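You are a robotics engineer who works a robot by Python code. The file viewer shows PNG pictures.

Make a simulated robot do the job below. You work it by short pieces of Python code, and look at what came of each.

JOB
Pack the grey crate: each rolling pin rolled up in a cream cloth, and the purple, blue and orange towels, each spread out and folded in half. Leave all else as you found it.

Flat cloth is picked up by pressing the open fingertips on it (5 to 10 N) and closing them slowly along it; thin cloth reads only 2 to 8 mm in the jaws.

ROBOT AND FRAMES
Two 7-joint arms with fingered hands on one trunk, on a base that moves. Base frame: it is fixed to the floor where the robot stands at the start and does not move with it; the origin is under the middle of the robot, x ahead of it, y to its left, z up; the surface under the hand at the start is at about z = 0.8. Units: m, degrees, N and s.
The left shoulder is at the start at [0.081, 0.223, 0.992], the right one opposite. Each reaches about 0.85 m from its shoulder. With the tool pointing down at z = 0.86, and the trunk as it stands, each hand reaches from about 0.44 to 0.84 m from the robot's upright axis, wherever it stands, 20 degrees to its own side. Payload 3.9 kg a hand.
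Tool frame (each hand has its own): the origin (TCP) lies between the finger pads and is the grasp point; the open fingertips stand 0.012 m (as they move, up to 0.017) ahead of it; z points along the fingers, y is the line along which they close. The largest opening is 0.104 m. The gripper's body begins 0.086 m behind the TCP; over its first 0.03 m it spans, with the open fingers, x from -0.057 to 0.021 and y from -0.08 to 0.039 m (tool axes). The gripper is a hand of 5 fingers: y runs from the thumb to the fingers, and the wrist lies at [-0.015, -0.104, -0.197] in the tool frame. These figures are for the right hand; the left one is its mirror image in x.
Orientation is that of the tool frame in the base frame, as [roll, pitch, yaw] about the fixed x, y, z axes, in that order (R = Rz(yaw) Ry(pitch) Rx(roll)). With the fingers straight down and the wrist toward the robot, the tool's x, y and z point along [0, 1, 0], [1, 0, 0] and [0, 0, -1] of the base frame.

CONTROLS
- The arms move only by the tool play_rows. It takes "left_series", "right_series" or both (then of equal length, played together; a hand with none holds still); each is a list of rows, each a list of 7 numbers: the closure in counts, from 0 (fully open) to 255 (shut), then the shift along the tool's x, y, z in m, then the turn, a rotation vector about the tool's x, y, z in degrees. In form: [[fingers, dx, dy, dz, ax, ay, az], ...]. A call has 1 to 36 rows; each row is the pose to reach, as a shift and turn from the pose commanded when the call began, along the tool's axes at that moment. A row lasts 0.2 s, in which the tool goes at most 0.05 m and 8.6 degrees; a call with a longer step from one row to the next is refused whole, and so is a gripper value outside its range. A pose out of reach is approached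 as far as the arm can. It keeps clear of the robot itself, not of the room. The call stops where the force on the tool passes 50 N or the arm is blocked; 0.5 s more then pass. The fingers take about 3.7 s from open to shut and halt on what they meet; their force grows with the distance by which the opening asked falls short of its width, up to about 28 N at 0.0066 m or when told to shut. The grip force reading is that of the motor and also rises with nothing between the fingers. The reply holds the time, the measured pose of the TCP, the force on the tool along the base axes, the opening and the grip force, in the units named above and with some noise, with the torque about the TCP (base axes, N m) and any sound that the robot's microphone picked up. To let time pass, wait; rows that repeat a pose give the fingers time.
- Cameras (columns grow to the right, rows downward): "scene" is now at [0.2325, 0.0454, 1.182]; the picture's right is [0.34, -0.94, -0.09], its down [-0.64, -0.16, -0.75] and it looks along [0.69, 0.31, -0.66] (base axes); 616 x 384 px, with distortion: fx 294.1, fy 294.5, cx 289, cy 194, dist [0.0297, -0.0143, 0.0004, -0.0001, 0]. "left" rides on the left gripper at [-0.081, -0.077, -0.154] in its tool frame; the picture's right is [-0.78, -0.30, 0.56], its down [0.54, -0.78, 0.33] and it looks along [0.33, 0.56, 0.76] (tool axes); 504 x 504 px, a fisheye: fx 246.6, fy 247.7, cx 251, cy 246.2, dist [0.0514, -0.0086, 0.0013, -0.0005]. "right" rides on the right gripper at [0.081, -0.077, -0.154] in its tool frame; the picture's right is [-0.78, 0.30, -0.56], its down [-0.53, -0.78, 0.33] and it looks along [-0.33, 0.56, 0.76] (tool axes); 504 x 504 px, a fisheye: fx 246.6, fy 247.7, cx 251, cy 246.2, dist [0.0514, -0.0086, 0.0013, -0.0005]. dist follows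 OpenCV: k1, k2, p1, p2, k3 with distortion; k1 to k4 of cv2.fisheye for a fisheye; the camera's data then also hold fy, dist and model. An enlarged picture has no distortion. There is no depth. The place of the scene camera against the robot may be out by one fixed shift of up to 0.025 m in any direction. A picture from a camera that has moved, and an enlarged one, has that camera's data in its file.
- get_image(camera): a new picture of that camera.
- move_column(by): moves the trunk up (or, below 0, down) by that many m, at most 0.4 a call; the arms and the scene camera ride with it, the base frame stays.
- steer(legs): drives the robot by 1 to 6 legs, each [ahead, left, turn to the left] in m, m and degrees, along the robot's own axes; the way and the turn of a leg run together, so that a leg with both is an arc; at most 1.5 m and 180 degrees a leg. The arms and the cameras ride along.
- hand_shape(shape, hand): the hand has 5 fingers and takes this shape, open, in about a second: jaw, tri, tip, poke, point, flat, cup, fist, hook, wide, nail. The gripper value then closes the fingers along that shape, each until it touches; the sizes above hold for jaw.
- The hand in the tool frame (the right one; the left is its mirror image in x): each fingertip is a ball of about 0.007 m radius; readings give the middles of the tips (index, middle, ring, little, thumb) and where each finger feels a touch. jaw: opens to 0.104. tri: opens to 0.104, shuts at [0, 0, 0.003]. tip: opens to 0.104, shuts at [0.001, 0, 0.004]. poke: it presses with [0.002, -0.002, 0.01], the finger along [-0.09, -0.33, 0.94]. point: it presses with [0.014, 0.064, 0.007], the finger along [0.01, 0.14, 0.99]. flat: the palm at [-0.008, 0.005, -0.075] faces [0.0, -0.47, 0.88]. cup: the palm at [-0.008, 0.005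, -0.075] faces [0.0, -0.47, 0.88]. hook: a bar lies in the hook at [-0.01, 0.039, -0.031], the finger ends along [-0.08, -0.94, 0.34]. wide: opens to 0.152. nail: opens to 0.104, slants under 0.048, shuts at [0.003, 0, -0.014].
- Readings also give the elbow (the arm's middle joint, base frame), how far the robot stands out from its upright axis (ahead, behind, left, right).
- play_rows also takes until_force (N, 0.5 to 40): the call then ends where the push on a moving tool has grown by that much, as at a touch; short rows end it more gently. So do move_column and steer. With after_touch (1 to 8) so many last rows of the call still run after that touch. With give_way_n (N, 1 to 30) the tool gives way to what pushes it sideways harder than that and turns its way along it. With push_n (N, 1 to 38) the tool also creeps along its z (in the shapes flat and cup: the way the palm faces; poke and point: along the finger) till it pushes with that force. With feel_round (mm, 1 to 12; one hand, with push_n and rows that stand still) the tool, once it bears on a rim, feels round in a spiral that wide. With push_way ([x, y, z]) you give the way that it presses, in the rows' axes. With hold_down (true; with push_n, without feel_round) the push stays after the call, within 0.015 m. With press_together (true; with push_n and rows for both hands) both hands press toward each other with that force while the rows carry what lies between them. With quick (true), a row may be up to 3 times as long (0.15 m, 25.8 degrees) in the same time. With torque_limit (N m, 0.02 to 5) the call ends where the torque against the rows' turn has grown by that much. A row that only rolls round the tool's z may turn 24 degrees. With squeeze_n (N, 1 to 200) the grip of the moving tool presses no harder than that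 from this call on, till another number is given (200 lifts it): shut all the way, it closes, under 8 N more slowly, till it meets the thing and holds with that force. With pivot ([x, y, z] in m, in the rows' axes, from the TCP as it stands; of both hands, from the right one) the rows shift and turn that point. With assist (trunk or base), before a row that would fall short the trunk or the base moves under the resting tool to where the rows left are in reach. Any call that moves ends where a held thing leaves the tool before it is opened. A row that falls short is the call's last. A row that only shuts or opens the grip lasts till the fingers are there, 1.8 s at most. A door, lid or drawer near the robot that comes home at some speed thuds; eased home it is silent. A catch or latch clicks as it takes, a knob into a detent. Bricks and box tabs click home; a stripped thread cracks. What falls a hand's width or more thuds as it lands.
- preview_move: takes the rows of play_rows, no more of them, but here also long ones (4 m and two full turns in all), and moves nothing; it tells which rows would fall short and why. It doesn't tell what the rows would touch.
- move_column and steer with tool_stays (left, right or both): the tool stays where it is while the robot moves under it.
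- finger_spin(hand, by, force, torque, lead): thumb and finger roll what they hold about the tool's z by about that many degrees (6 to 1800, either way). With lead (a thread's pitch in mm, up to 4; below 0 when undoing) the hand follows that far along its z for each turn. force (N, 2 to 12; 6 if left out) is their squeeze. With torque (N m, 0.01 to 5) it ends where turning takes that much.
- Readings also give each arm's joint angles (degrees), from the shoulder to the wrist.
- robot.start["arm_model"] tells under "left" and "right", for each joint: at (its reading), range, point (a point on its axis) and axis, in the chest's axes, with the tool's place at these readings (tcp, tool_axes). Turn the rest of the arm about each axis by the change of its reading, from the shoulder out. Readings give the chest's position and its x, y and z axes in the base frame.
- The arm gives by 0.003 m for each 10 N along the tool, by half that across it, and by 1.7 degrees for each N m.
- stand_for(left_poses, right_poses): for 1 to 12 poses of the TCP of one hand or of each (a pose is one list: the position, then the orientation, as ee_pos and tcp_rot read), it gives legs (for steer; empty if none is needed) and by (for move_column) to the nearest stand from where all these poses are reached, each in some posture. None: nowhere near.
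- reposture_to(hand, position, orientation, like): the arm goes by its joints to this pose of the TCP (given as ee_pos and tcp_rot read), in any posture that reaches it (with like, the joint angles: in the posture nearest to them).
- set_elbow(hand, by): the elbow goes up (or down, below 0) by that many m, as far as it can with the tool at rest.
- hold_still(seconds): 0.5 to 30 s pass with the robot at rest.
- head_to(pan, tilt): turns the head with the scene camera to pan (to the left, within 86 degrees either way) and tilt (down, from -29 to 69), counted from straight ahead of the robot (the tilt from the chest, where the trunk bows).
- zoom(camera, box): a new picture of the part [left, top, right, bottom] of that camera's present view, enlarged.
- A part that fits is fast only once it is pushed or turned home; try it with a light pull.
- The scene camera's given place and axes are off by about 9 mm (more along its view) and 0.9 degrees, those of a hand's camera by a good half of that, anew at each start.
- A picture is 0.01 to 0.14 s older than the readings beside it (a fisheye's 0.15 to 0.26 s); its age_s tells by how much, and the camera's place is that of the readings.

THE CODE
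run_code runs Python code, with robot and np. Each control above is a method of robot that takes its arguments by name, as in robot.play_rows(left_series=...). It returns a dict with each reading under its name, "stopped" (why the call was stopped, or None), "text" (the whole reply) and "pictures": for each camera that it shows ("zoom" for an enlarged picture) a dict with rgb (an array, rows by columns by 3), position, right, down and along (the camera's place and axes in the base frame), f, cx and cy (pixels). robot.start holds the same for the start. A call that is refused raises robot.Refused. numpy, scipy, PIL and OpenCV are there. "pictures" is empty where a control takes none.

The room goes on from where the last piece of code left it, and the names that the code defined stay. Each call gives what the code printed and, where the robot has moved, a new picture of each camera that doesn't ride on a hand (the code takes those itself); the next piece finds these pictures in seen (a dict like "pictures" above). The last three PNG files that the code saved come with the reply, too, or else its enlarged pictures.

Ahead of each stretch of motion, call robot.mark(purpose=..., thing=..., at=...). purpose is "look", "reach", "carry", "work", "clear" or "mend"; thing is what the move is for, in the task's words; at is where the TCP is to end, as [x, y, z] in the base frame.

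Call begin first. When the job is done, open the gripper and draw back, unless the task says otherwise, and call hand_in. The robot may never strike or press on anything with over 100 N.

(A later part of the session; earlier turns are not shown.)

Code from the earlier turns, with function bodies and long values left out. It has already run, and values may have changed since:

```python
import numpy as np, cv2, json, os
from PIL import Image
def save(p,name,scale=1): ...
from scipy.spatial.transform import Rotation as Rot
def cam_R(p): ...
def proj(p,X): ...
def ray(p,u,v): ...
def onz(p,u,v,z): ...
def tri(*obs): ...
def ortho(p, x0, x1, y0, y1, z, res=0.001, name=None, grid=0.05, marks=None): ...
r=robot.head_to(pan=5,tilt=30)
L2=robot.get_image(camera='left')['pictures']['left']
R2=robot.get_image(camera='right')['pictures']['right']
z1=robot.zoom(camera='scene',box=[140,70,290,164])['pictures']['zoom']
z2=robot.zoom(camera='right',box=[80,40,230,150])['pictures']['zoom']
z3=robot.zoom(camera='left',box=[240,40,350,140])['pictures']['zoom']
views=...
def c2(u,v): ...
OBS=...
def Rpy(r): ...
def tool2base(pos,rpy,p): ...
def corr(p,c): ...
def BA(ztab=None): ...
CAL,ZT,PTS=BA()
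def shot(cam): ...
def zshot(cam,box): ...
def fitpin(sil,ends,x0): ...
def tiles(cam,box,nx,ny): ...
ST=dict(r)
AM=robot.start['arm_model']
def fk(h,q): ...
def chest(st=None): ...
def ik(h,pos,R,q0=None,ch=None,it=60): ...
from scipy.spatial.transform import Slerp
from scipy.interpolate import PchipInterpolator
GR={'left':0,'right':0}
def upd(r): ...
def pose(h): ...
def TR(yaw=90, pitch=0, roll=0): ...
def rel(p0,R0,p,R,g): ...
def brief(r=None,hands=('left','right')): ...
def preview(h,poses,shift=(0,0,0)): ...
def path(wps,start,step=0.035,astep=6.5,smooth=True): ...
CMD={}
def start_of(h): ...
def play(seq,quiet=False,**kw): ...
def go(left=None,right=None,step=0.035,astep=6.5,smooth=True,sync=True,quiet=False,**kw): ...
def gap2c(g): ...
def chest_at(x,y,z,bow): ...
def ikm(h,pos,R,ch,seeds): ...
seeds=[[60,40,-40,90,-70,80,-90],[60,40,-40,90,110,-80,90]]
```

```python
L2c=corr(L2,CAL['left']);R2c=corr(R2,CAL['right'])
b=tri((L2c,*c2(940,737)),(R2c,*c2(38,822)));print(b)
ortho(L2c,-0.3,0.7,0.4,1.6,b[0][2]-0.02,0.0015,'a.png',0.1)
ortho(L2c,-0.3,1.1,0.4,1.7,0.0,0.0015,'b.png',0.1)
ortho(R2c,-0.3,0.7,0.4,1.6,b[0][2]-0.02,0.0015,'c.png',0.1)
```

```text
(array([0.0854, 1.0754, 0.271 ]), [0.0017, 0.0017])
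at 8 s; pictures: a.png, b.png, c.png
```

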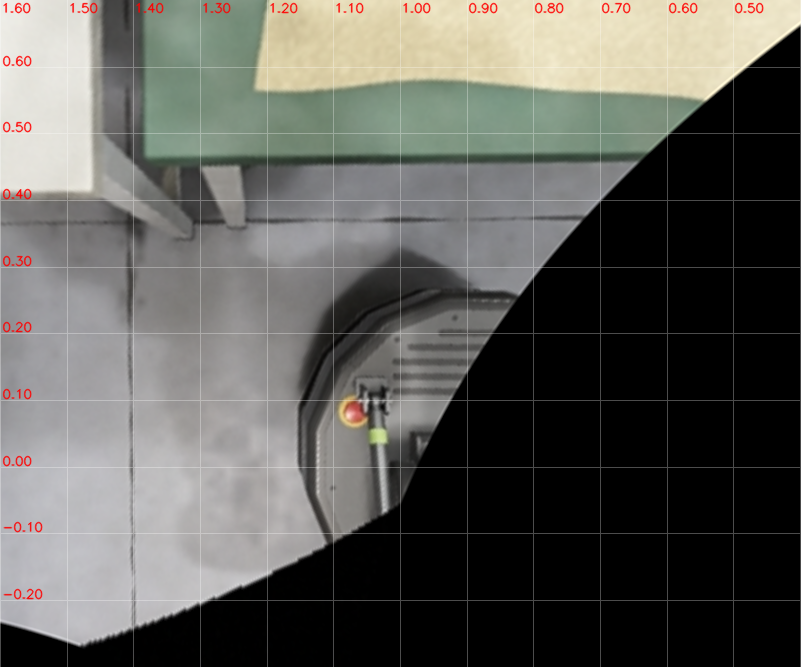

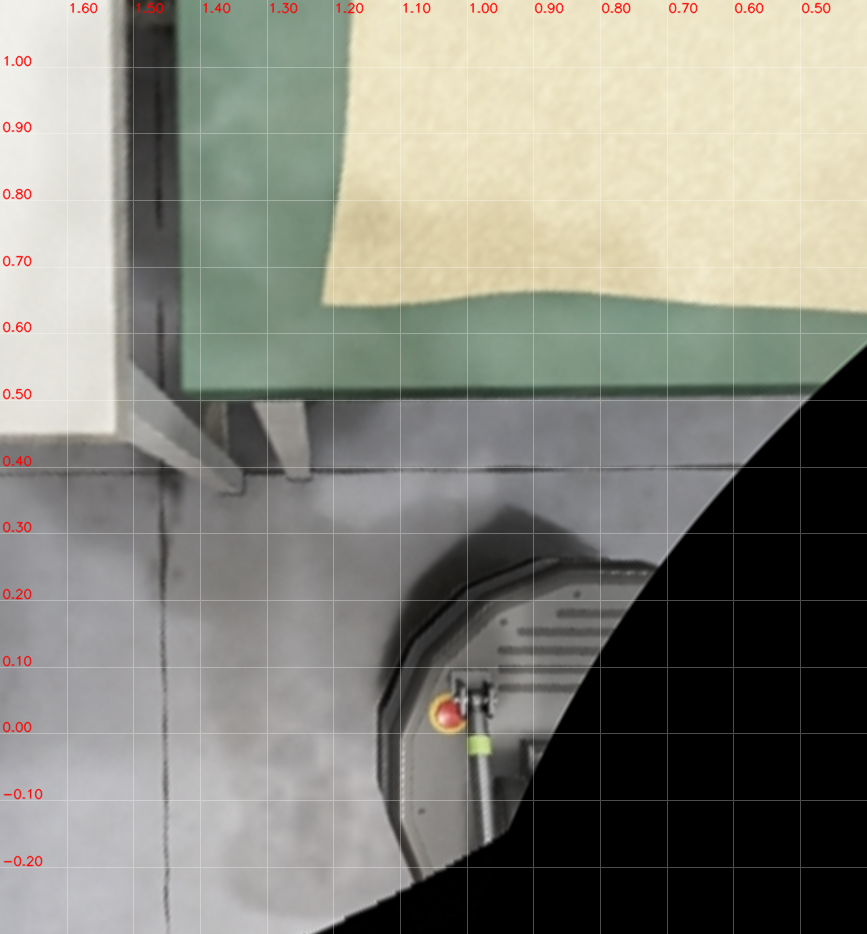

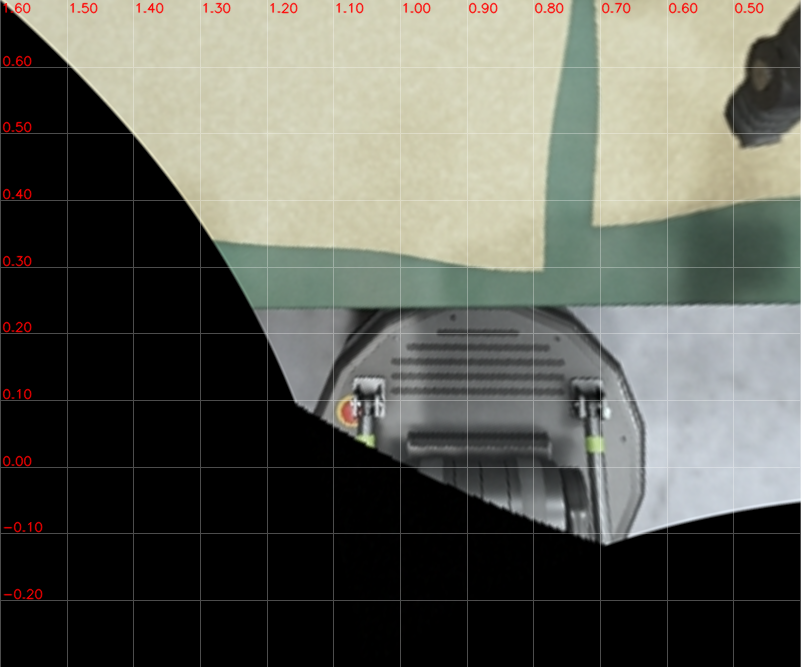

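```python
robot.mark(purpose='reach',thing='rolling pins',at=[0.801,1.084,0.838])
r=upd(robot.move_column(by=0.18));brief(r)
print(ST['chest position'],ST['chest axes'],ST['stands out'],ST['trunk travel left (down, up)'])
cp,cR=chest()
for dx in (0.1,0.14,0.18):
    ch=(cp+np.array([dx,0.07,0]),cR)
    print(dx,'L',ikm('left',(0.889,1.136,0.838),TR(120.5),ch,seeds[1:]),'R',ikm('right',(0.801,1.084,0.838),TR(120.5),ch,seeds))
    print('   place B',ikm('right',(0.53,0.68,0.83),TR(92),ch,seeds),' A',ikm('left',(0.505,1.04,0.83),TR(87),ch,seeds[1:]))
S3=shot('scene');save(S3,'s.png',2)
```

```text
left [0.3543, 1.3021, 1.1923] [179.9, 0.2, 89.7] F [-0.1, -0.1, -0.1] gap 0.1036 gf 0.0 q [-54, 90, 97, 116, 92, -94, 26]
right [0.5044, 0.8567, 1.1787] [-179.9, 0.3, 89.8] F [-0.2, -0.1, -0.1] gap 0.1036 gf 0.1 q [112, 21, -83, 94, -105, 92, -108]
[-0.0192, 0.8848, 1.192] [[0.9996, -0.0046, -0.0283], [0.0046, 1.0, -0.0018], [0.0283, 0.0017, 0.9996]] [0.58, 0.36, 0.62, 0.38] [-0.304, 0.087]
0.1 L [([77, 5, -96, 22, 55, -52, 66], 0.064, 20, [0.43, 1.13, 1.1])] R [([74, -21, -96, 6, -89, 38, -170], 0.084, 2, [0.42, 0.82, 1.1]), ([73, -21, -89, 4, 83, -38, -3], 0.078, 2, [0.42, 0.82, 1.1])]
   place B [([50, 66, -74, 119, -149, 58, -116], 0.0, 15, [0.23, 0.44, 1.1]), ([38, 64, -59, 119, 31, -61, 58], 0.0, 25, [0.22, 0.44, 1.07])]  A [([52, 37, -80, 121, 20, -85, 78], 0.0, 23, [0.34, 1.36, 1.02])]
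0.14 L [([77, -5, -86, 4, 53, -49, 55], 0.029, 2, [0.48, 1.17, 1.11])] R [([75, -21, -97, 5, -90, 38, -170], 0.04, 2, [0.46, 0.83, 1.11]), ([74, -21, -85, 4, 78, -39, -1], 0.031, 2, [0.46, 0.83, 1.1])]
   place B [([39, 70, -66, 126, -153, 60, -114], 0.0, 11, [0.24, 0.43, 1.09]), ([32, 68, -58, 126, 27, -61, 62], 0.0, 18, [0.24, 0.43, 1.08])]  A [([49, 38, -81, 128, 16, -90, 81], 0.0, 16, [0.36, 1.36, 1.01])]
0.18 L [([72, 7, -72, 32, 34, -62, 65], 0.0, 30, [0.51, 1.2, 1.09])] R [([78, -13, -101, 33, -106, 40, -155], 0.0, 10, [0.5, 0.82, 1.12]), ([71, -13, -77, 33, 52, -47, 20], 0.0, 10, [0.49, 0.82, 1.08])]
   place B [([26, 73, -57, 133, -158, 61, -112], 0.0, 6, [0.25, 0.42, 1.09]), ([26, 73, -57, 133, 22, -61, 68], 0.0, 11, [0.25, 0.42, 1.09])]  A [([44, 38, -82, 134, 11, -95, 82], 0.0, 10, [0.39, 1.36, 0.99])]
at 11 s; pictures: scene, s.png
```

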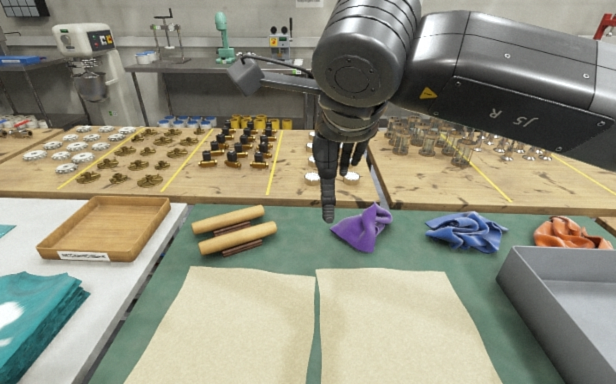

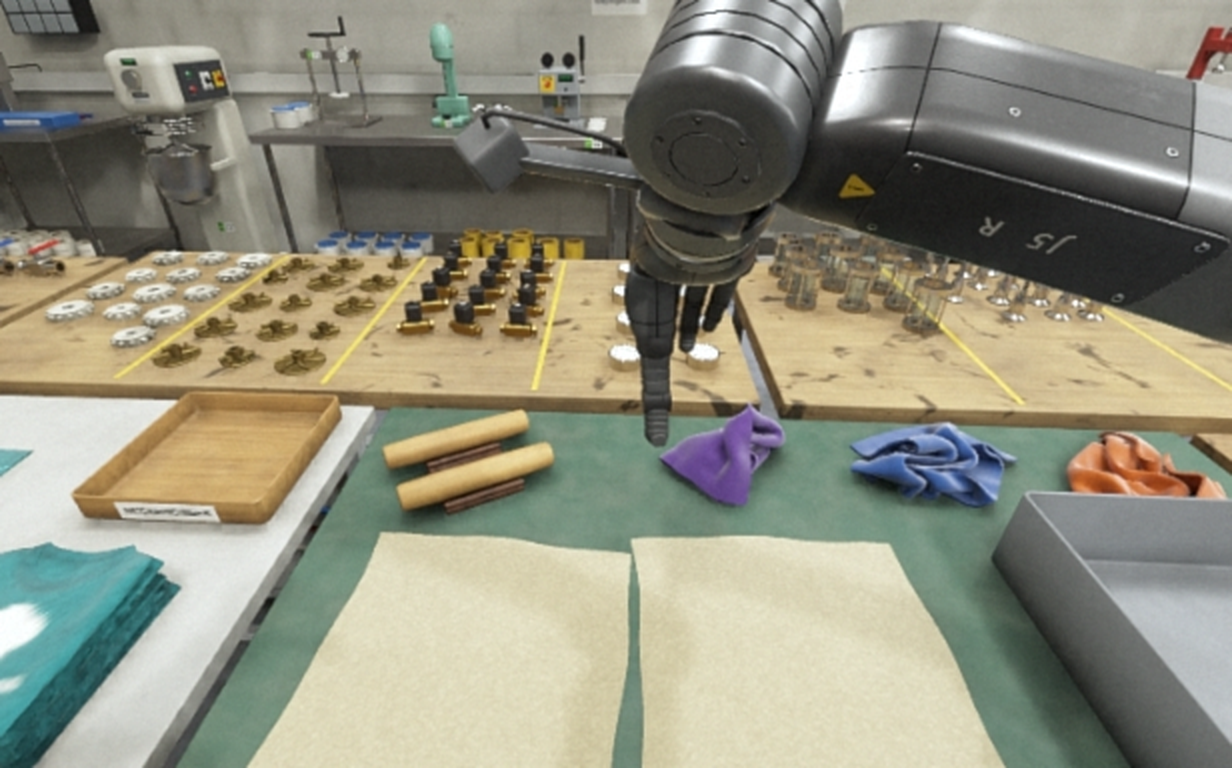

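```python
def eul(R): return [float(x) for x in Rot.from_matrix(R).as_euler('xyz',degrees=True)]
robot.mark(purpose='reach',thing='near rolling pin',at=[0.801,1.084,0.838])
r=upd(robot.steer(legs=[[0.185,0.075,0]]));brief(r);print(ST['robot x, y, heading'],ST['chest position'])
r=upd(robot.head_to(pan=5,tilt=52))
if not r['stopped']:
    Rg=TR(120.5,4)
    q,e,el=ik('right',(0.795,1.08,0.93),Rg,[71,-13,-77,33,52,-47,20]);print(q,e)
    r=upd(robot.reposture_to(hand='right',position=[0.795,1.08,0.93],orientation=eul(Rg),like=[float(x) for x in q]));brief(r)
    S4=shot('scene');R4=shot('right');save(S4,'s.png',2);save(R4,'r.png',2)
```

```text
left [0.5405, 1.3754, 1.1936] [179.8, 0.2, 89.7] F [0.1, 0.0, -0.1] gap 0.1036 gf 0.0 q [-54, 90, 97, 116, 92, -94, 27]
right [0.6913, 0.9303, 1.1797] [-179.9, 0.2, 89.8] F [-0.1, 0.1, -0.3] gap 0.1036 gf 0.1 q [112, 21, -83, 94, -105, 92, -109]
[0.19, 0.9571, -0.1] [0.1673, 0.9586, 1.192]
[ 76.32052274  -2.00757221 -76.80329434  57.75466432  49.27809254
 -57.01498032  32.3432258 ] 3.03375131622901e-16
left [0.541, 1.3755, 1.1935] [179.8, 0.2, 89.7] F [0.0, 0.3, -0.1] gap 0.1036 gf 0.0 q [-54, 91, 97, 116, 92, -94, 27]
right [0.7948, 1.0809, 0.9305] [176.1, -0.1, 120.6] F [0.0, 0.0, 0.1] gap 0.1039 gf 0.0 q [76, -2, -76, 59, 49, -58, 32]
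at 20 s; pictures: scene, s.png, r.png
```

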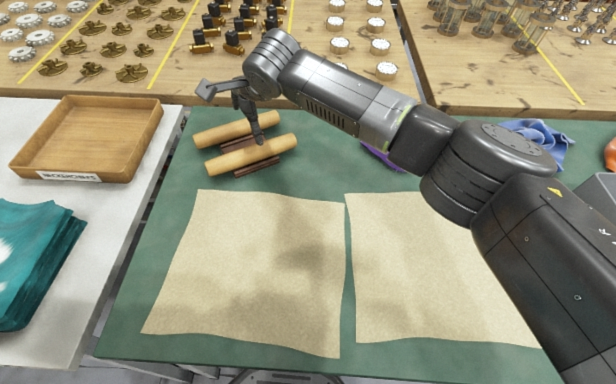

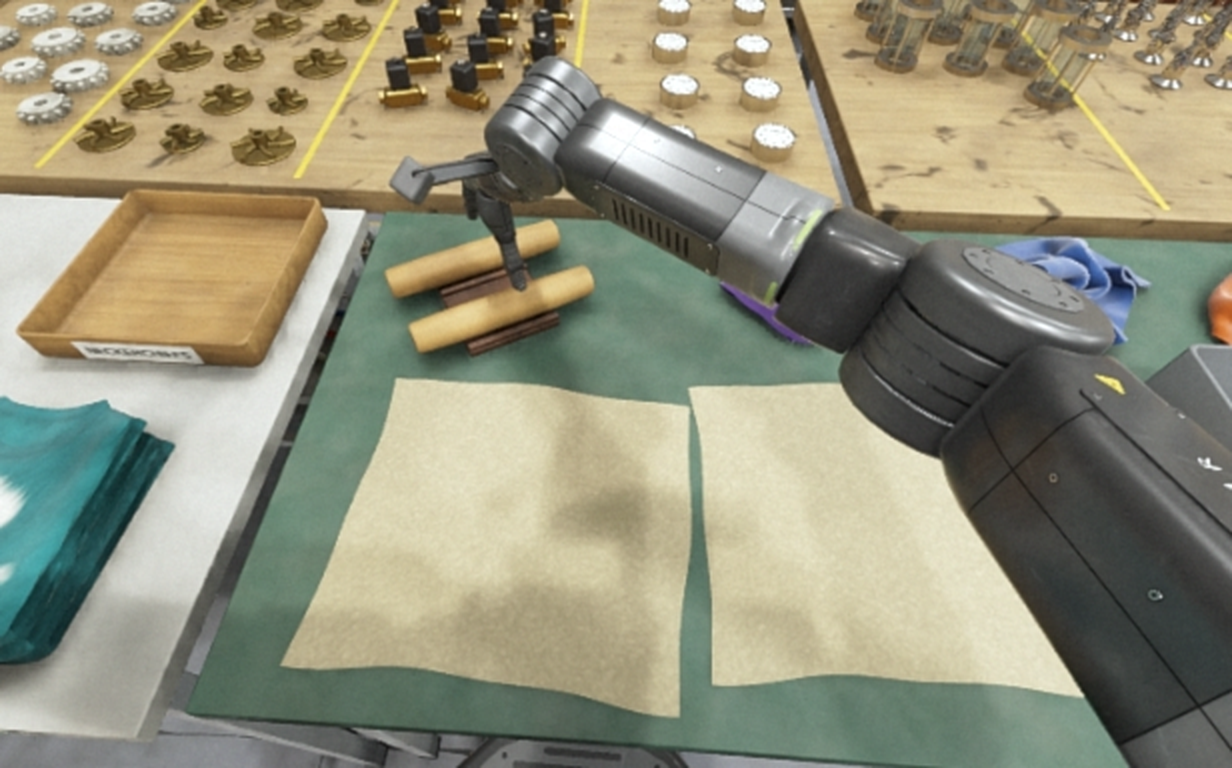

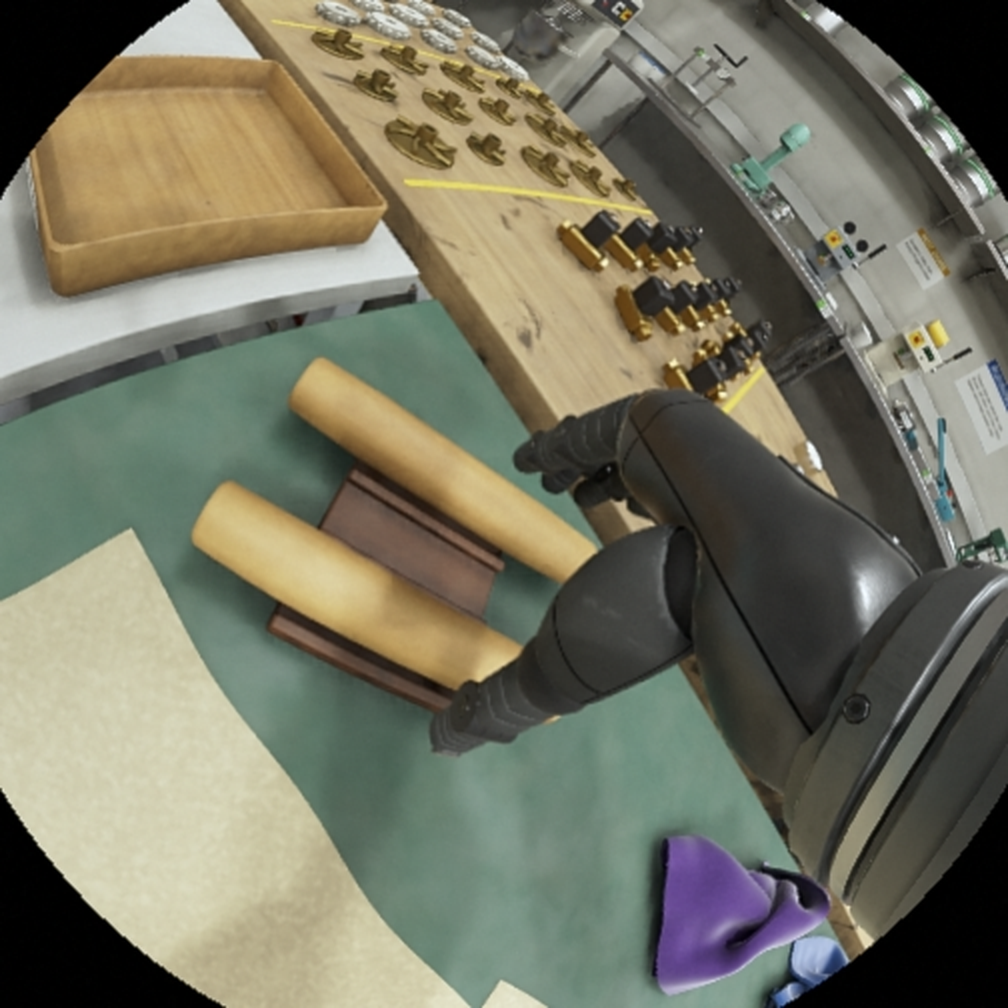

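```python
def shot(cam):
    p=robot.get_image(camera=cam)['pictures'][cam];q=corr(p,CAL[cam]);q['raw']=p;return q
def zshot(cam,box):
    p=robot.zoom(camera=cam,box=[int(b) for b in box])['pictures']['zoom'];q=corr(p,CAL[cam]);q['raw']=p;return q
S4=shot('scene');R4=shot('right');L4=shot('left')
views['S4']=('scene',S4['raw']);views['R4']=('right',R4['raw'])
for n,d in {'AFL':{'S4':(396,378),'R4':(132,528)},'AFR':{'S4':(690,406)},'ANL':{'S4':(281,665)},'ANR':{'S4':(679,716)},'BFL':{'S4':(689,387),'R4':(500,980)},'BNL':{'S4':(712,685)},'TFL':{'S4':(384,212),'R4':(436,299)},'Y1':{'S4':(300,176)},'Y2':{'S4':(40,165),'R4':(406,183)},'Y3':{'S4':(1164,208)}}.items():
    if n=='Y1':
        continue
    if n=='Y2':
        OBS[n][1].update({'S4':(300,176),'R4':(406,183)});continue
    OBS[n][1].update(d)
CAL,ZT,PTS=BA()
Z1=corr(z1,CAL['scene']);Z2=corr(z2,CAL['right']);Z3=corr(z3,CAL['left']);R4=corr(R4['raw'],CAL['right']);S4=corr(S4['raw'],CAL['scene'])
pn=fitpin([(Z1,[(420,404),(760,320),(480,568),(850,462)]),(Z2,[(440,571),(740,703),(440,707),(740,812)]),(Z3,[(550,513),(460,660),(700,505),(580,707)]),(R4,[(320,529),(480,622),(280,602),(440,684)])],[(Z3,(397,882),1),(Z1,(205,548),1),(Z1,(1022,338),-1),(Z2,(885,812),-1)],[0.8,1.1,0.83,1.9,0.02,0.12])
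pf=fitpin([(Z1,[(360,236),(680,164),(380,389),(740,299)]),(Z2,[(480,397),(740,537),(440,513),(750,648)]),(Z3,[(370,470),(270,635),(480,505),(340,745)]),(R4,[(400,406),(500,476),(360,460),(500,549)])],[(Z3,(193,869),1),(Z1,(140,365),1),(Z1,(890,190),-1),(Z2,(868,653),-1)],[0.87,1.1,0.83,1.9,0.02,0.12])
print(preview('right',[((0.801,1.084,0.838),Rg)]))
```

```text
AFL [0.7041 1.2001 0.801 ] {'S2': [0.6, -0.2], 'L2': [0.1, 0.4], 'R2': [-0.6, -0.2], 'S4': [0.2, -0.1], 'R4': [0.0, -0.0]}
AFR [0.6888 0.8573 0.8008] {'S2': [0.2, 0.1], 'L2': [0.4, -0.3], 'R2': [-0.0, -0.3], 'S0': [-0.0, 0.1], 'S4': [-0.4, 0.0]}
ANL [0.3924 1.2194 0.8005] {'S2': [-0.3, -0.2], 'L2': [0.2, -0.0], 'S1': [0.0, -0.4], 'S4': [0.3, 0.1]}
ANR [0.3778 0.8775 0.8008] {'S2': [-0.1, 0.1], 'R2': [-0.2, 0.2], 'S1': [0.2, -0.2], 'L0': [-0.1, -1.1], 'S4': [0.2, 0.0]}
BFL [0.7151 0.8566 0.801 ] {'S2': [-0.0, -0.1], 'L2': [0.5, 0.4], 'R2': [-0.0, -0.1], 'S0': [-0.3, -0.0], 'S4': [0.0, 0.1], 'R4': [0.3, -0.2]}
BNL [0.4037 0.8487 0.8011] {'S2': [-0.1, 0.3], 'R2': [-0.1, -0.0], 'L0': [0.1, 0.0], 'S4': [0.3, -0.4]}
BNR [0.4209 0.506  0.801 ] {'R2': [-0.0, -0.2], 'S0': [-0.2, -0.0], 'S1': [0.2, 0.2], 'L0': [0.0, 0.0]}
BFR [0.7318 0.5144 0.8012] {'S2': [-0.1, 0.2], 'S1': [0.3, -0.3], 'L0': [0.2, 0.3]}
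TFL [1.0027 1.2937 0.801 ] {'S2': [0.8, -0.5], 'L2': [-0.6, 0.8], 'R2': [0.9, -0.6], 'S4': [0.3, 0.2], 'R4': [-1.9, 0.1]}
TFR [ 1.0206 -0.0523  0.8009] {'S0': [-0.2, -0.7], 'R0': [-0.1, 0.6]}
Y1 [1.0598 1.0348 0.8188] {'S2': [-0.1, -0.3], 'L2': [0.2, 0.7], 'R2': [0.4, 0.1], 'S0': [0.2, 0.1], 'S1': [0.1, 0.0], 'L0': [-0.5, 0.4]}
Y2 [1.0552 1.4366 0.818 ] {'S2': [-0.6, -0.1], 'L2': [0.2, -0.4], 'R2': [-0.0, 0.5], 'S4': [-1.4, 0.1], 'R4': [0.4, 0.5]}
Y3 [1.0667 0.1758 0.8186] {'S2': [-0.5, -0.0], 'S0': [-0.3, 0.1], 'L0': [-0.4, -0.1], 'R0': [0.2, 0.6], 'S4': [0.8, -0.0]}
Y1f [1.7419 1.046  0.8142] {'S2': [0.2, 0.6], 'L2': [-0.1, -0.3], 'R2': [-0.0, -0.6]}
CNL [0.3875 0.3907 0.9099] {'S0': [0.1, -0.1], 'S1': [-0.4, 0.3], 'L0': [-0.0, -0.2]}
CFL [0.7173 0.3936 0.9127] {'S0': [0.0, 0.2], 'S1': [0.2, 0.6], 'L0': [-0.6, -0.3], 'R0': [-0.2, -0.1]}
CFR [ 0.7235 -0.0202  0.9122] {'S0': [-0.2, 0.4], 'L0': [-0.3, -0.5], 'R0': [0.1, 0.2]}
CNR [ 0.3902 -0.0239  0.913 ] {'S0': [0.1, -0.0], 'R0': [-0.1, -0.0]}
CBL [0.7175 0.3894 0.8072] {'S0': [0.7, 0.3], 'S1': [0.0, -0.7], 'L0': [-0.0, 0.2], 'R0': [-0.3, 0.1]}
CBR [ 0.7204 -0.0162  0.8079] {'S0': [-0.8, 0.1], 'L0': [0.2, 0.1], 'R0': [1.3, -0.0]}
S2 [ 0.4 -1.7]
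S0 [ 0.1 -0.9]
S1 [-0.7  1. ]
S1 [-1.6  0.1]
L0 [-0.5 -2.7]
L0 [1.  2.1]
R0 [ 0.3 -1.2]
R0 [-1.1  0.9]
zt 0.79993749929721 cost 26.194384422059017
{'scene': array([-0.0005,  0.0011,  0.0007,  0.0107, -0.0059, -0.0097,  0.0136,
       -0.0134, -0.0048]), 'left': array([-0.0033, -0.0005,  0.0016,  0.0001,  0.0063,  0.0054]), 'right': array([ 0.0005,  0.0023,  0.0017,  0.0043, -0.0002, -0.0124])}
[0.7988 1.0838 0.8288 2.0998 0.0208 0.1114] 120.3073469470811 [ 0.0005 -0.      0.001   0.      0.0002 -0.0016 -0.0001 -0.0009 -0.
 -0.     -0.0011 -0.      0.0007  0.0002  0.0007  0.0005  0.0004 -0.0003
 -0.0002  0.0004 -0.     -0.0004 -0.0001  0.0002]
[0.8857 1.1351 0.8287 2.1018 0.0205 0.1115] 120.4229458765964 [ 0.     -0.0006  0.0001  0.0003  0.0009 -0.0014  0.     -0.0015  0.0004
  0.0003 -0.0009  0.0012  0.0006 -0.0001  0.0004  0.0004  0.0003 -0.0003
 -0.0002  0.0004  0.0001 -0.0003 -0.0003 -0.0001]
every row is in reach
right fingertips at the last pose, as now bent (base frame): [[0.848, 1.118, 0.839], [0.858, 1.104, 0.838], [0.866, 1.089, 0.842], [0.871, 1.074, 0.861], [0.751, 1.053, 0.831]]
at 20 s; pictures: scene
```

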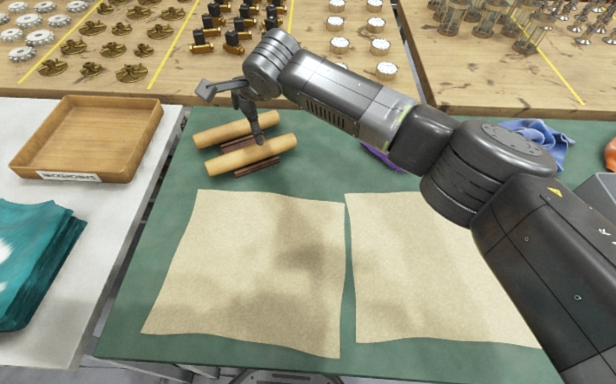

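```python
def tips(h):
    p,R=pose(h);return (p+np.array(ST[h+'_fingertips'])@R.T).round(4)
Rg=TR(120.4,2)
r=go(right=[((0.7985,1.0836,0.875),Rg,gap2c(0.07),4),((0.7985,1.0836,0.840),Rg,gap2c(0.07),3)])
print(ST['right_fingertips']);print(tips('right'))
save(shot('right'),'r.png',2)
```

```text
> right joints allow a turn about the tool's z of: [40.0, -30.0]
right [0.7988, 1.083, 0.8394] [178.0, 0.3, 120.5] F [0.0, 0.3, 0.2] gap 0.0711 gf 0.0 q [72, -6, -85, 45, 52, -46, 31]
[[0.006, 0.0416, 0.0034], [-0.0107, 0.0417, 0.0034], [-0.0273, 0.0433, -0.0001], [-0.0423, 0.0451, -0.013], [0.0009, -0.0433, 0.0033]]
[[0.8317 1.1093 0.8374]
 [0.8402 1.095  0.8375]
 [0.8499 1.0814 0.8412]
 [0.8587 1.0693 0.8542]
 [0.7612 1.0618 0.8346]]
at 22 s; pictures: scene, r.png
```

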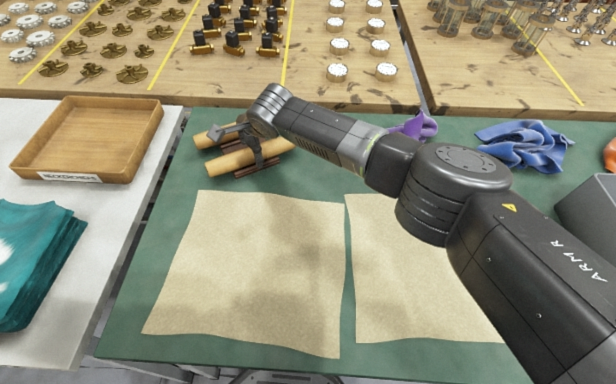

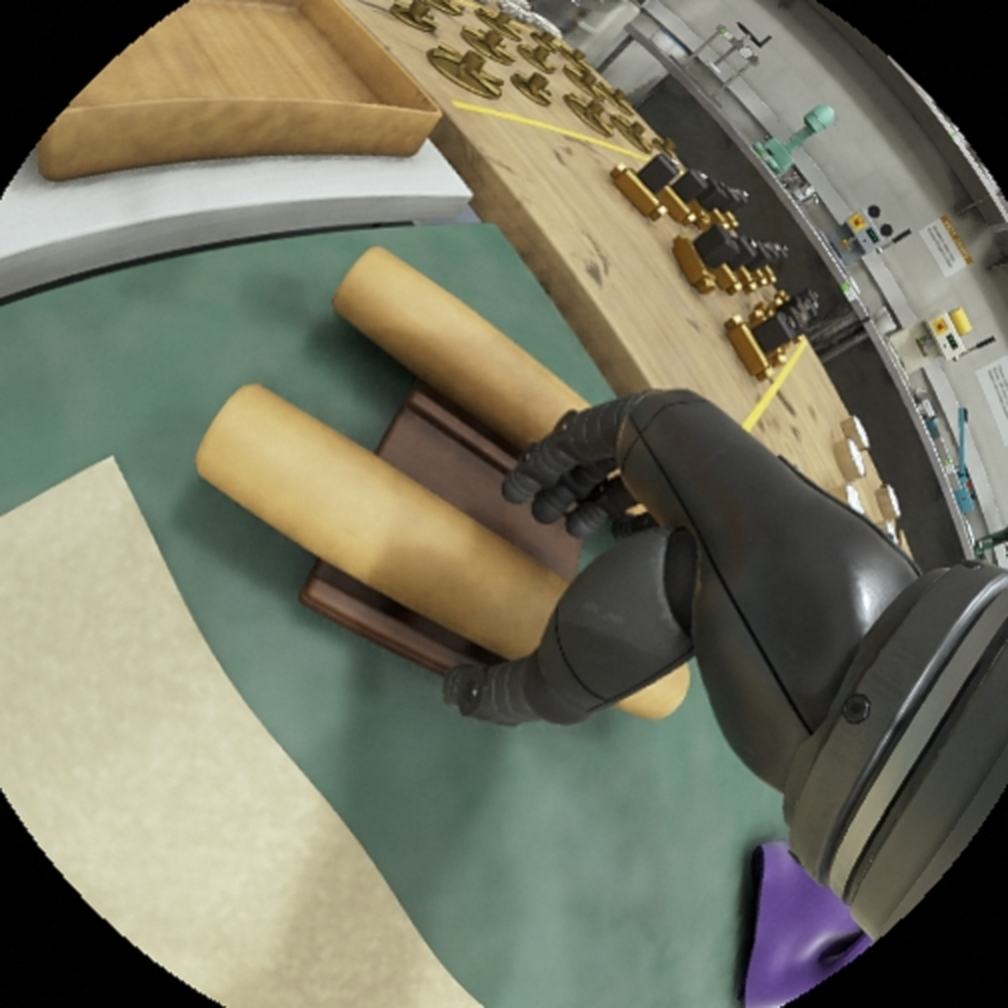

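```python
Rg=TR(120.4,0)
r=go(right=[((0.7988,1.0838,0.8325),Rg,gap2c(0.056),2),(None,None,gap2c(0.028),1),(None,None,gap2c(0.028),1)],squeeze_n=18)
print(r['text'])
save(shot('right'),'r.png',2)
```

```text
> left_mean force: [0.14, 0.07, -0.15]
  > right_mean force: [0.06, -0.11, 0.12]
  > right_touch: [[0.0071, 0.0201, 0.0041], [-0.011, 0.0199, 0.0026], [-0.0273, 0.0199, 0.0013], -, [0.0008, -0.0193, 0.0026]]
  > right joints allow a turn about the tool's z of: [40.0, -20.0]
right [0.7997, 1.0837, 0.833] [179.5, -0.4, 120.5] F [0.4, 0.1, 0.1] gap 0.0347 gf 18.2 q [72, -8, -84, 41, 55, -46, 27]
time: 23.8
left_ee_pos: [0.5411, 1.3756, 1.1934]
left_tcp_rot: [179.8, 0.2, 89.7]
left_ft_force: [0.1, 0.1, -0.2]
left_mean force: [0.14, 0.07, -0.15]
left_torque: [-0.01, 0.01, -0.01]
left_finger_gap: 0.1036
left_grip_force: 0.0
left_shape: jaw
left_fingertips: [[-0.0064, 0.0581, 0.0023], [0.0106, 0.0588, 0.004], [0.0284, 0.0596, 0.0002], [0.0431, 0.0572, -0.019], [-0.0002, -0.0583, 0.0023]]
left_joint angles: [-53.8, 90.5, 96.8, 116.1, 91.9, -93.8, 26.7]
left_elbow: [0.226, 1.507, 1.207]
right_ee_pos: [0.7997, 1.0837, 0.833]
right_tcp_rot: [179.5, -0.4, 120.5]
right_ft_force: [0.4, 0.1, 0.1]
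right_mean force: [0.06, -0.11, 0.12]
right_torque: [0.0, -0.02, 0.01]
right_finger_gap: 0.0347
right_grip_force: 18.2
right_shape: jaw
right_fingertips: [[0.0063, 0.0249, 0.0039], [-0.0113, 0.0256, 0.0029], [-0.0284, 0.0254, -0.0001], [-0.0421, 0.0229, -0.0124], [0.0013, -0.0238, 0.0025]]
right_touch: [[0.0071, 0.0201, 0.0041], [-0.011, 0.0199, 0.0026], [-0.0273, 0.0199, 0.0013], -, [0.0008, -0.0193, 0.0026]]
right_joint angles: [71.8, -8.2, -84.5, 41.1, 55.0, -45.7, 26.9]
right_elbow: [0.509, 0.799, 1.086]
right joints allow a turn about the tool's z of: [40.0, -20.0]
trunk travel left (down, up): [-0.307, 0.085]
robot x, y, heading: [0.19, 0.957, 0.0]
stands out: [0.68, 0.36, 0.62, 0.28]
chest position: [0.1677, 0.9596, 1.193]
chest axes: [[0.9996, -0.0044, -0.028], [0.0044, 1.0, -0.0027], [0.028, 0.0025, 0.9996]]
head pan, tilt: [5.1, 51.9]
at 24 s; pictures: scene, r.png
```

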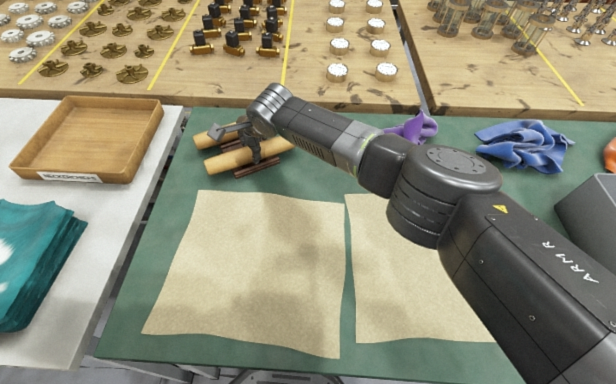

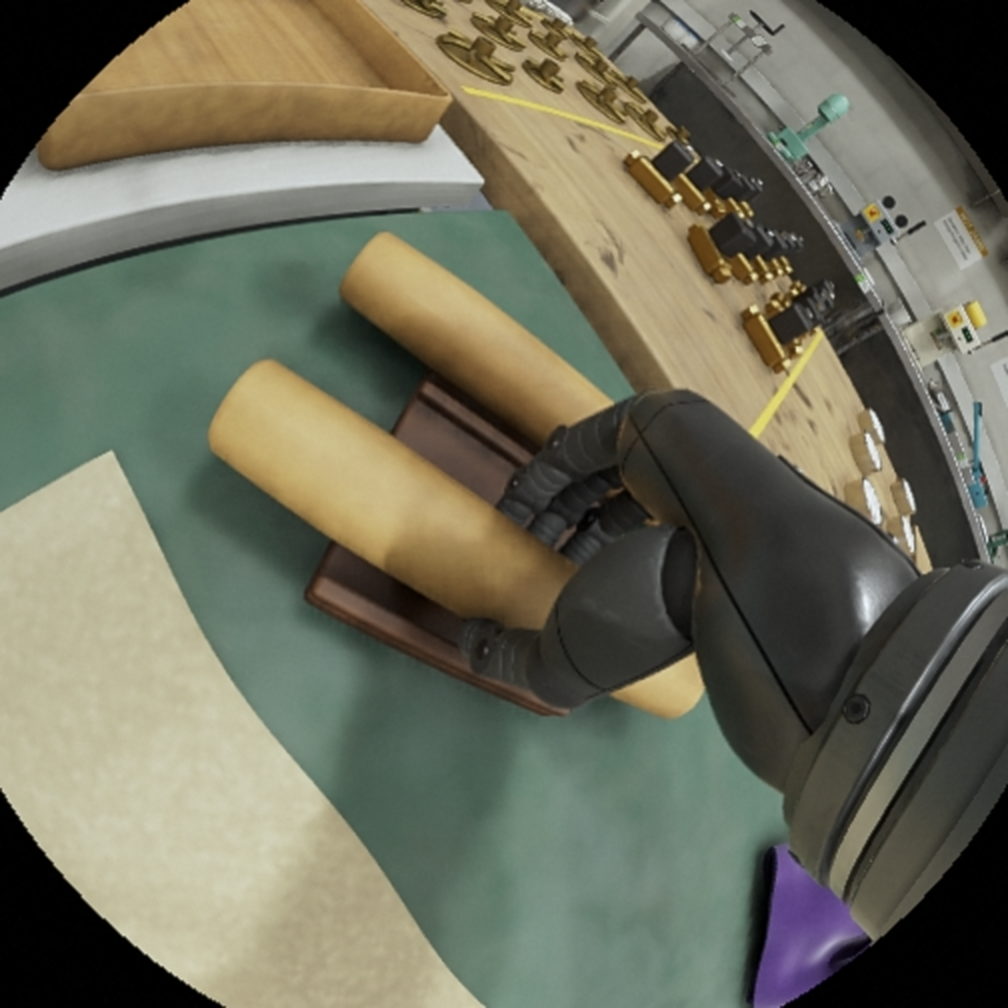

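```python
robot.mark(purpose='carry',thing='near rolling pin onto the right cream cloth',at=[0.53,0.68,0.826])
wp=[((0.797,1.083,0.875),Rg,None,3),((0.73,1.0,0.92),TR(115),None),((0.57,0.73,0.90),TR(96),None),((0.53,0.68,0.845),TR(92.3),None,4)]
print(preview('right',[(w[0],w[1]) for w in wp]+[((0.53,0.68,0.826),TR(92.3))]))
r=go(right=wp)
R5=shot('right');save(R5,'r.png',2);S5=shot('scene');save(S5,'s.png',2)
```

```text
every row is in reach
right fingertips at the last pose, as now bent (base frame): [[0.552, 0.688, 0.825], [0.553, 0.671, 0.826], [0.553, 0.654, 0.829], [0.552, 0.64, 0.842], [0.503, 0.681, 0.827]]
  > right_touch: [[0.0064, 0.0194, 0.0042], [-0.0115, 0.0203, 0.0028], [-0.0268, 0.0186, 0.0002], -, [-0.0004, -0.019, 0.0031]]
  > right joints allow a turn about the tool's z of: [100.0, -240.0]
right [0.5261, 0.6805, 0.8493] [-179.7, 0.3, 92.0] F [-0.1, -0.1, -1.9] gap 0.0342 gf 18.0 q [59, 78, -91, 137, 23, -59, 76]
   off right [-0.0039  0.0005  0.0043]
at 28 s; pictures: scene, r.png, s.png
```

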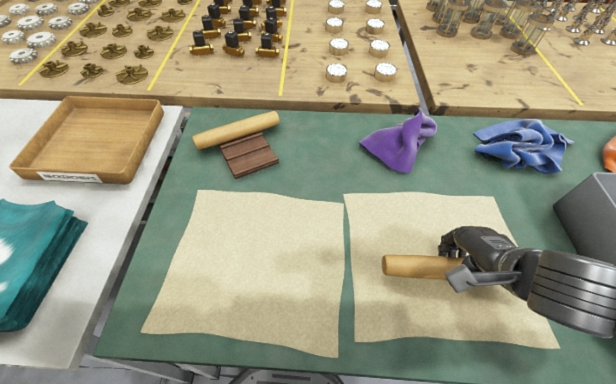

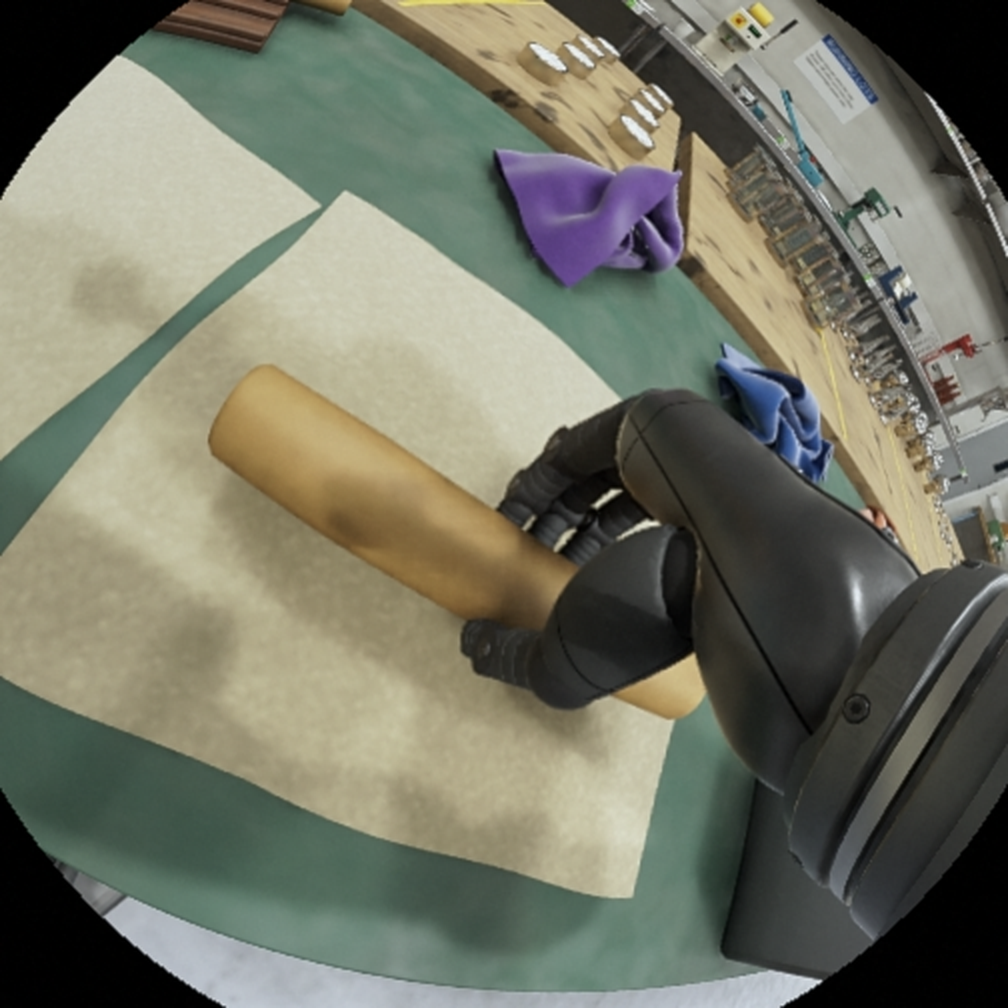

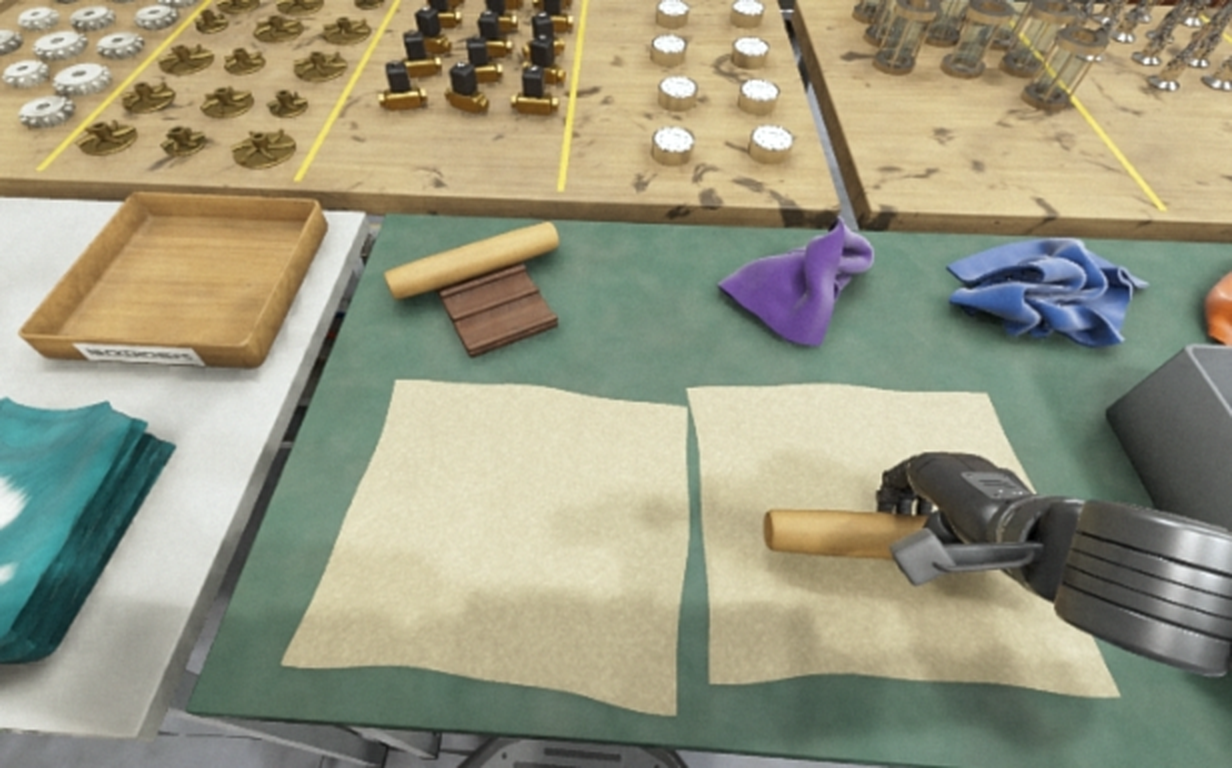

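```python
def blend(a,b,w):
    return a@Rot.from_rotvec(w*Rot.from_matrix(a.T@b).as_rotvec()).as_matrix()
def play(seq,quiet=False,contact=False,**kw):
    n=max(len(s) for s in seq.values())
    seq={h:list(s)+[s[-1]]*(n-len(s)) for h,s in seq.items()}
    nch=int(np.ceil(n/36));cuts=np.linspace(0,n,nch+1).round().astype(int)
    for a,b in zip(cuts[:-1],cuts[1:]):
        args={}
        for h,s in seq.items():
            p0,R0,_=start_of(h)
            args[h+'_series']=[[int(round(x[0]))]+x[1:] for x in (rel(p0,R0,*w) for w in s[a:b])]
        r=upd(robot.play_rows(**args,**kw))
        for h,s in seq.items():
            GR[h]=s[b-1][2];pm,Rm=pose(h);pt,Rt=s[b-1][0],s[b-1][1]
            if r['stopped'] or np.linalg.norm(pm-pt)>0.012 or 'push_n' in kw or 'until_force' in kw:
                ok=np.degrees(Rot.from_matrix(Rt.T@Rm).magnitude())<1.2
                CMD[h]=(pm,blend(Rt,Rm,0.3) if ok else Rm)
            elif contact: CMD[h]=(pt,Rt)
            else: CMD[h]=(pt+0.75*(pm-pt),blend(Rt,Rm,0.4))
        if r['stopped']: break
    if not quiet:
        brief(r,tuple(seq))
        for h,s in seq.items():
            e=np.array(ST[h+'_ee_pos'])-s[-1][0]
            if np.linalg.norm(e)>0.002: print('   off',h,e.round(4))
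    return r
def other(r,hands=('left','right')):
    upd(r)
    for h in hands: CMD.pop(h,None)
    return r
r=go(right=[((0.53,0.68,0.832),TR(92.3),None,2)],quiet=True)
r=go(right=[((0.53,0.68,0.821),TR(92.3),None,4)],until_force=3)
```

```text
> right_touch: [[0.0062, 0.02, 0.0031], [-0.0098, 0.019, 0.003], [-0.027, 0.0198, 0.0], -, [0.0003, -0.0188, 0.0026]]
  > right joints allow a turn about the tool's z of: [100.0, -30.0]
right [0.5307, 0.6808, 0.8225] [179.7, -0.1, 92.6] F [0.1, 0.0, 0.9] gap 0.0339 gf 17.7 q [55, 76, -92, 133, 18, -56, 79]
at 31 s; pictures: scene
```

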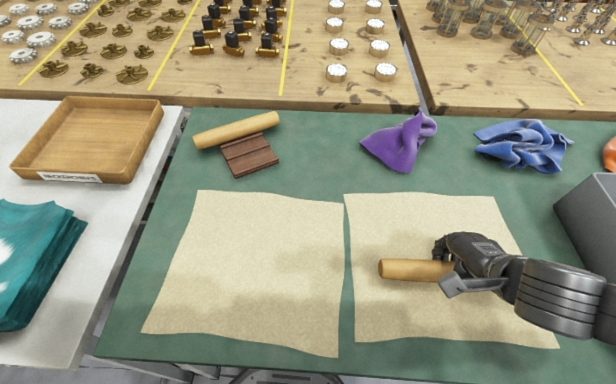

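```python
robot.mark(purpose='clear',thing='near rolling pin',at=[0.54,0.70,0.90])
r=go(right=[(None,None,gap2c(0.046),1),((0.5307,0.6808,0.826),None,gap2c(0.064),2),((0.533,0.683,0.87),None,gap2c(0.064),2),((0.54,0.70,0.90),None,gap2c(0.064),2)])
robot.mark(purpose='reach',thing='far rolling pin',at=[0.8857,1.135,0.8325])
Rg=TR(120.4,1)
q,e,el=ik('left',(0.882,1.133,0.91),Rg,[72,7,-72,32,34,-62,65]);print(q,e)
r=other(robot.reposture_to(hand='left',position=[0.882,1.133,0.91],orientation=eul(Rg),like=[float(x) for x in q]),['left']);brief(r)
CMD['left']=(np.array([0.882,1.133,0.91]),Rg)
L6=shot('left');save(L6,'l.png',2)
print(preview('left',[((0.8857,1.135,0.8325),TR(120.4))]))
```

```text
> right joints allow a turn about the tool's z of: [90.0, -240.0]
right [0.5395, 0.6994, 0.8982] [-179.9, -0.1, 92.5] F [-0.3, 0.1, -0.1] gap 0.0624 gf 0.1 q [64, 76, -84, 140, 34, -66, 72]
[ 75.62040208  14.32174702 -71.97593551  49.39923375  34.56587963
 -74.12779762  68.15232774] 4.044337233564358e-16
left [0.8819, 1.1335, 0.9097] [179.2, 0.0, 120.2] F [0.1, 0.2, -0.4] gap 0.1039 gf 0.1 q [74, 15, -68, 51, 32, -76, 67]
right [0.5412, 0.6981, 0.8971] [-179.8, -0.2, 92.5] F [0.1, 0.0, 0.1] gap 0.0624 gf 0.1 q [66, 76, -87, 140, 34, -66, 72]
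every row is in reach
left fingertips at the last pose, as now bent (base frame): [[0.94, 1.16, 0.83], [0.931, 1.174, 0.829], [0.923, 1.189, 0.833], [0.913, 1.201, 0.852], [0.835, 1.105, 0.831]]
at 40 s; pictures: scene, l.png
```

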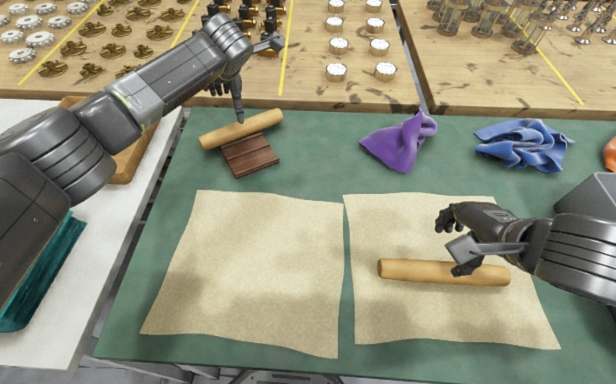

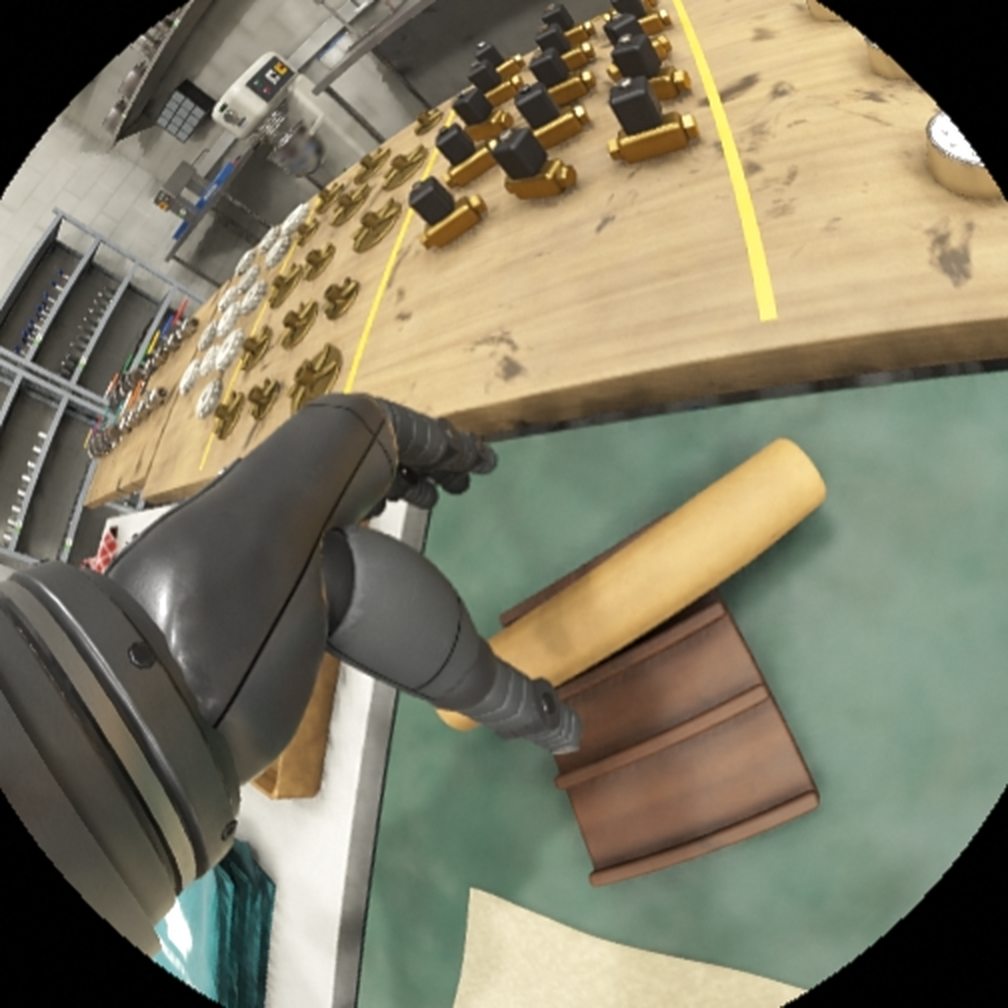

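```python
S6=shot('scene')
za=zshot('scene',[180,95,310,185]);save(za,'a.png',2)
zb=zshot('left',[210,200,430,450]);save(zb,'b.png',2)
a=ortho(S5,0.68,1.05,0.9,1.35,0.815,0.0008);b=ortho(S6,0.68,1.05,0.9,1.35,0.815,0.0008)
Image.fromarray(np.hstack([a,b])).save('c.png')
```

```text
at 40 s; pictures: a.png, b.png, c.png
```

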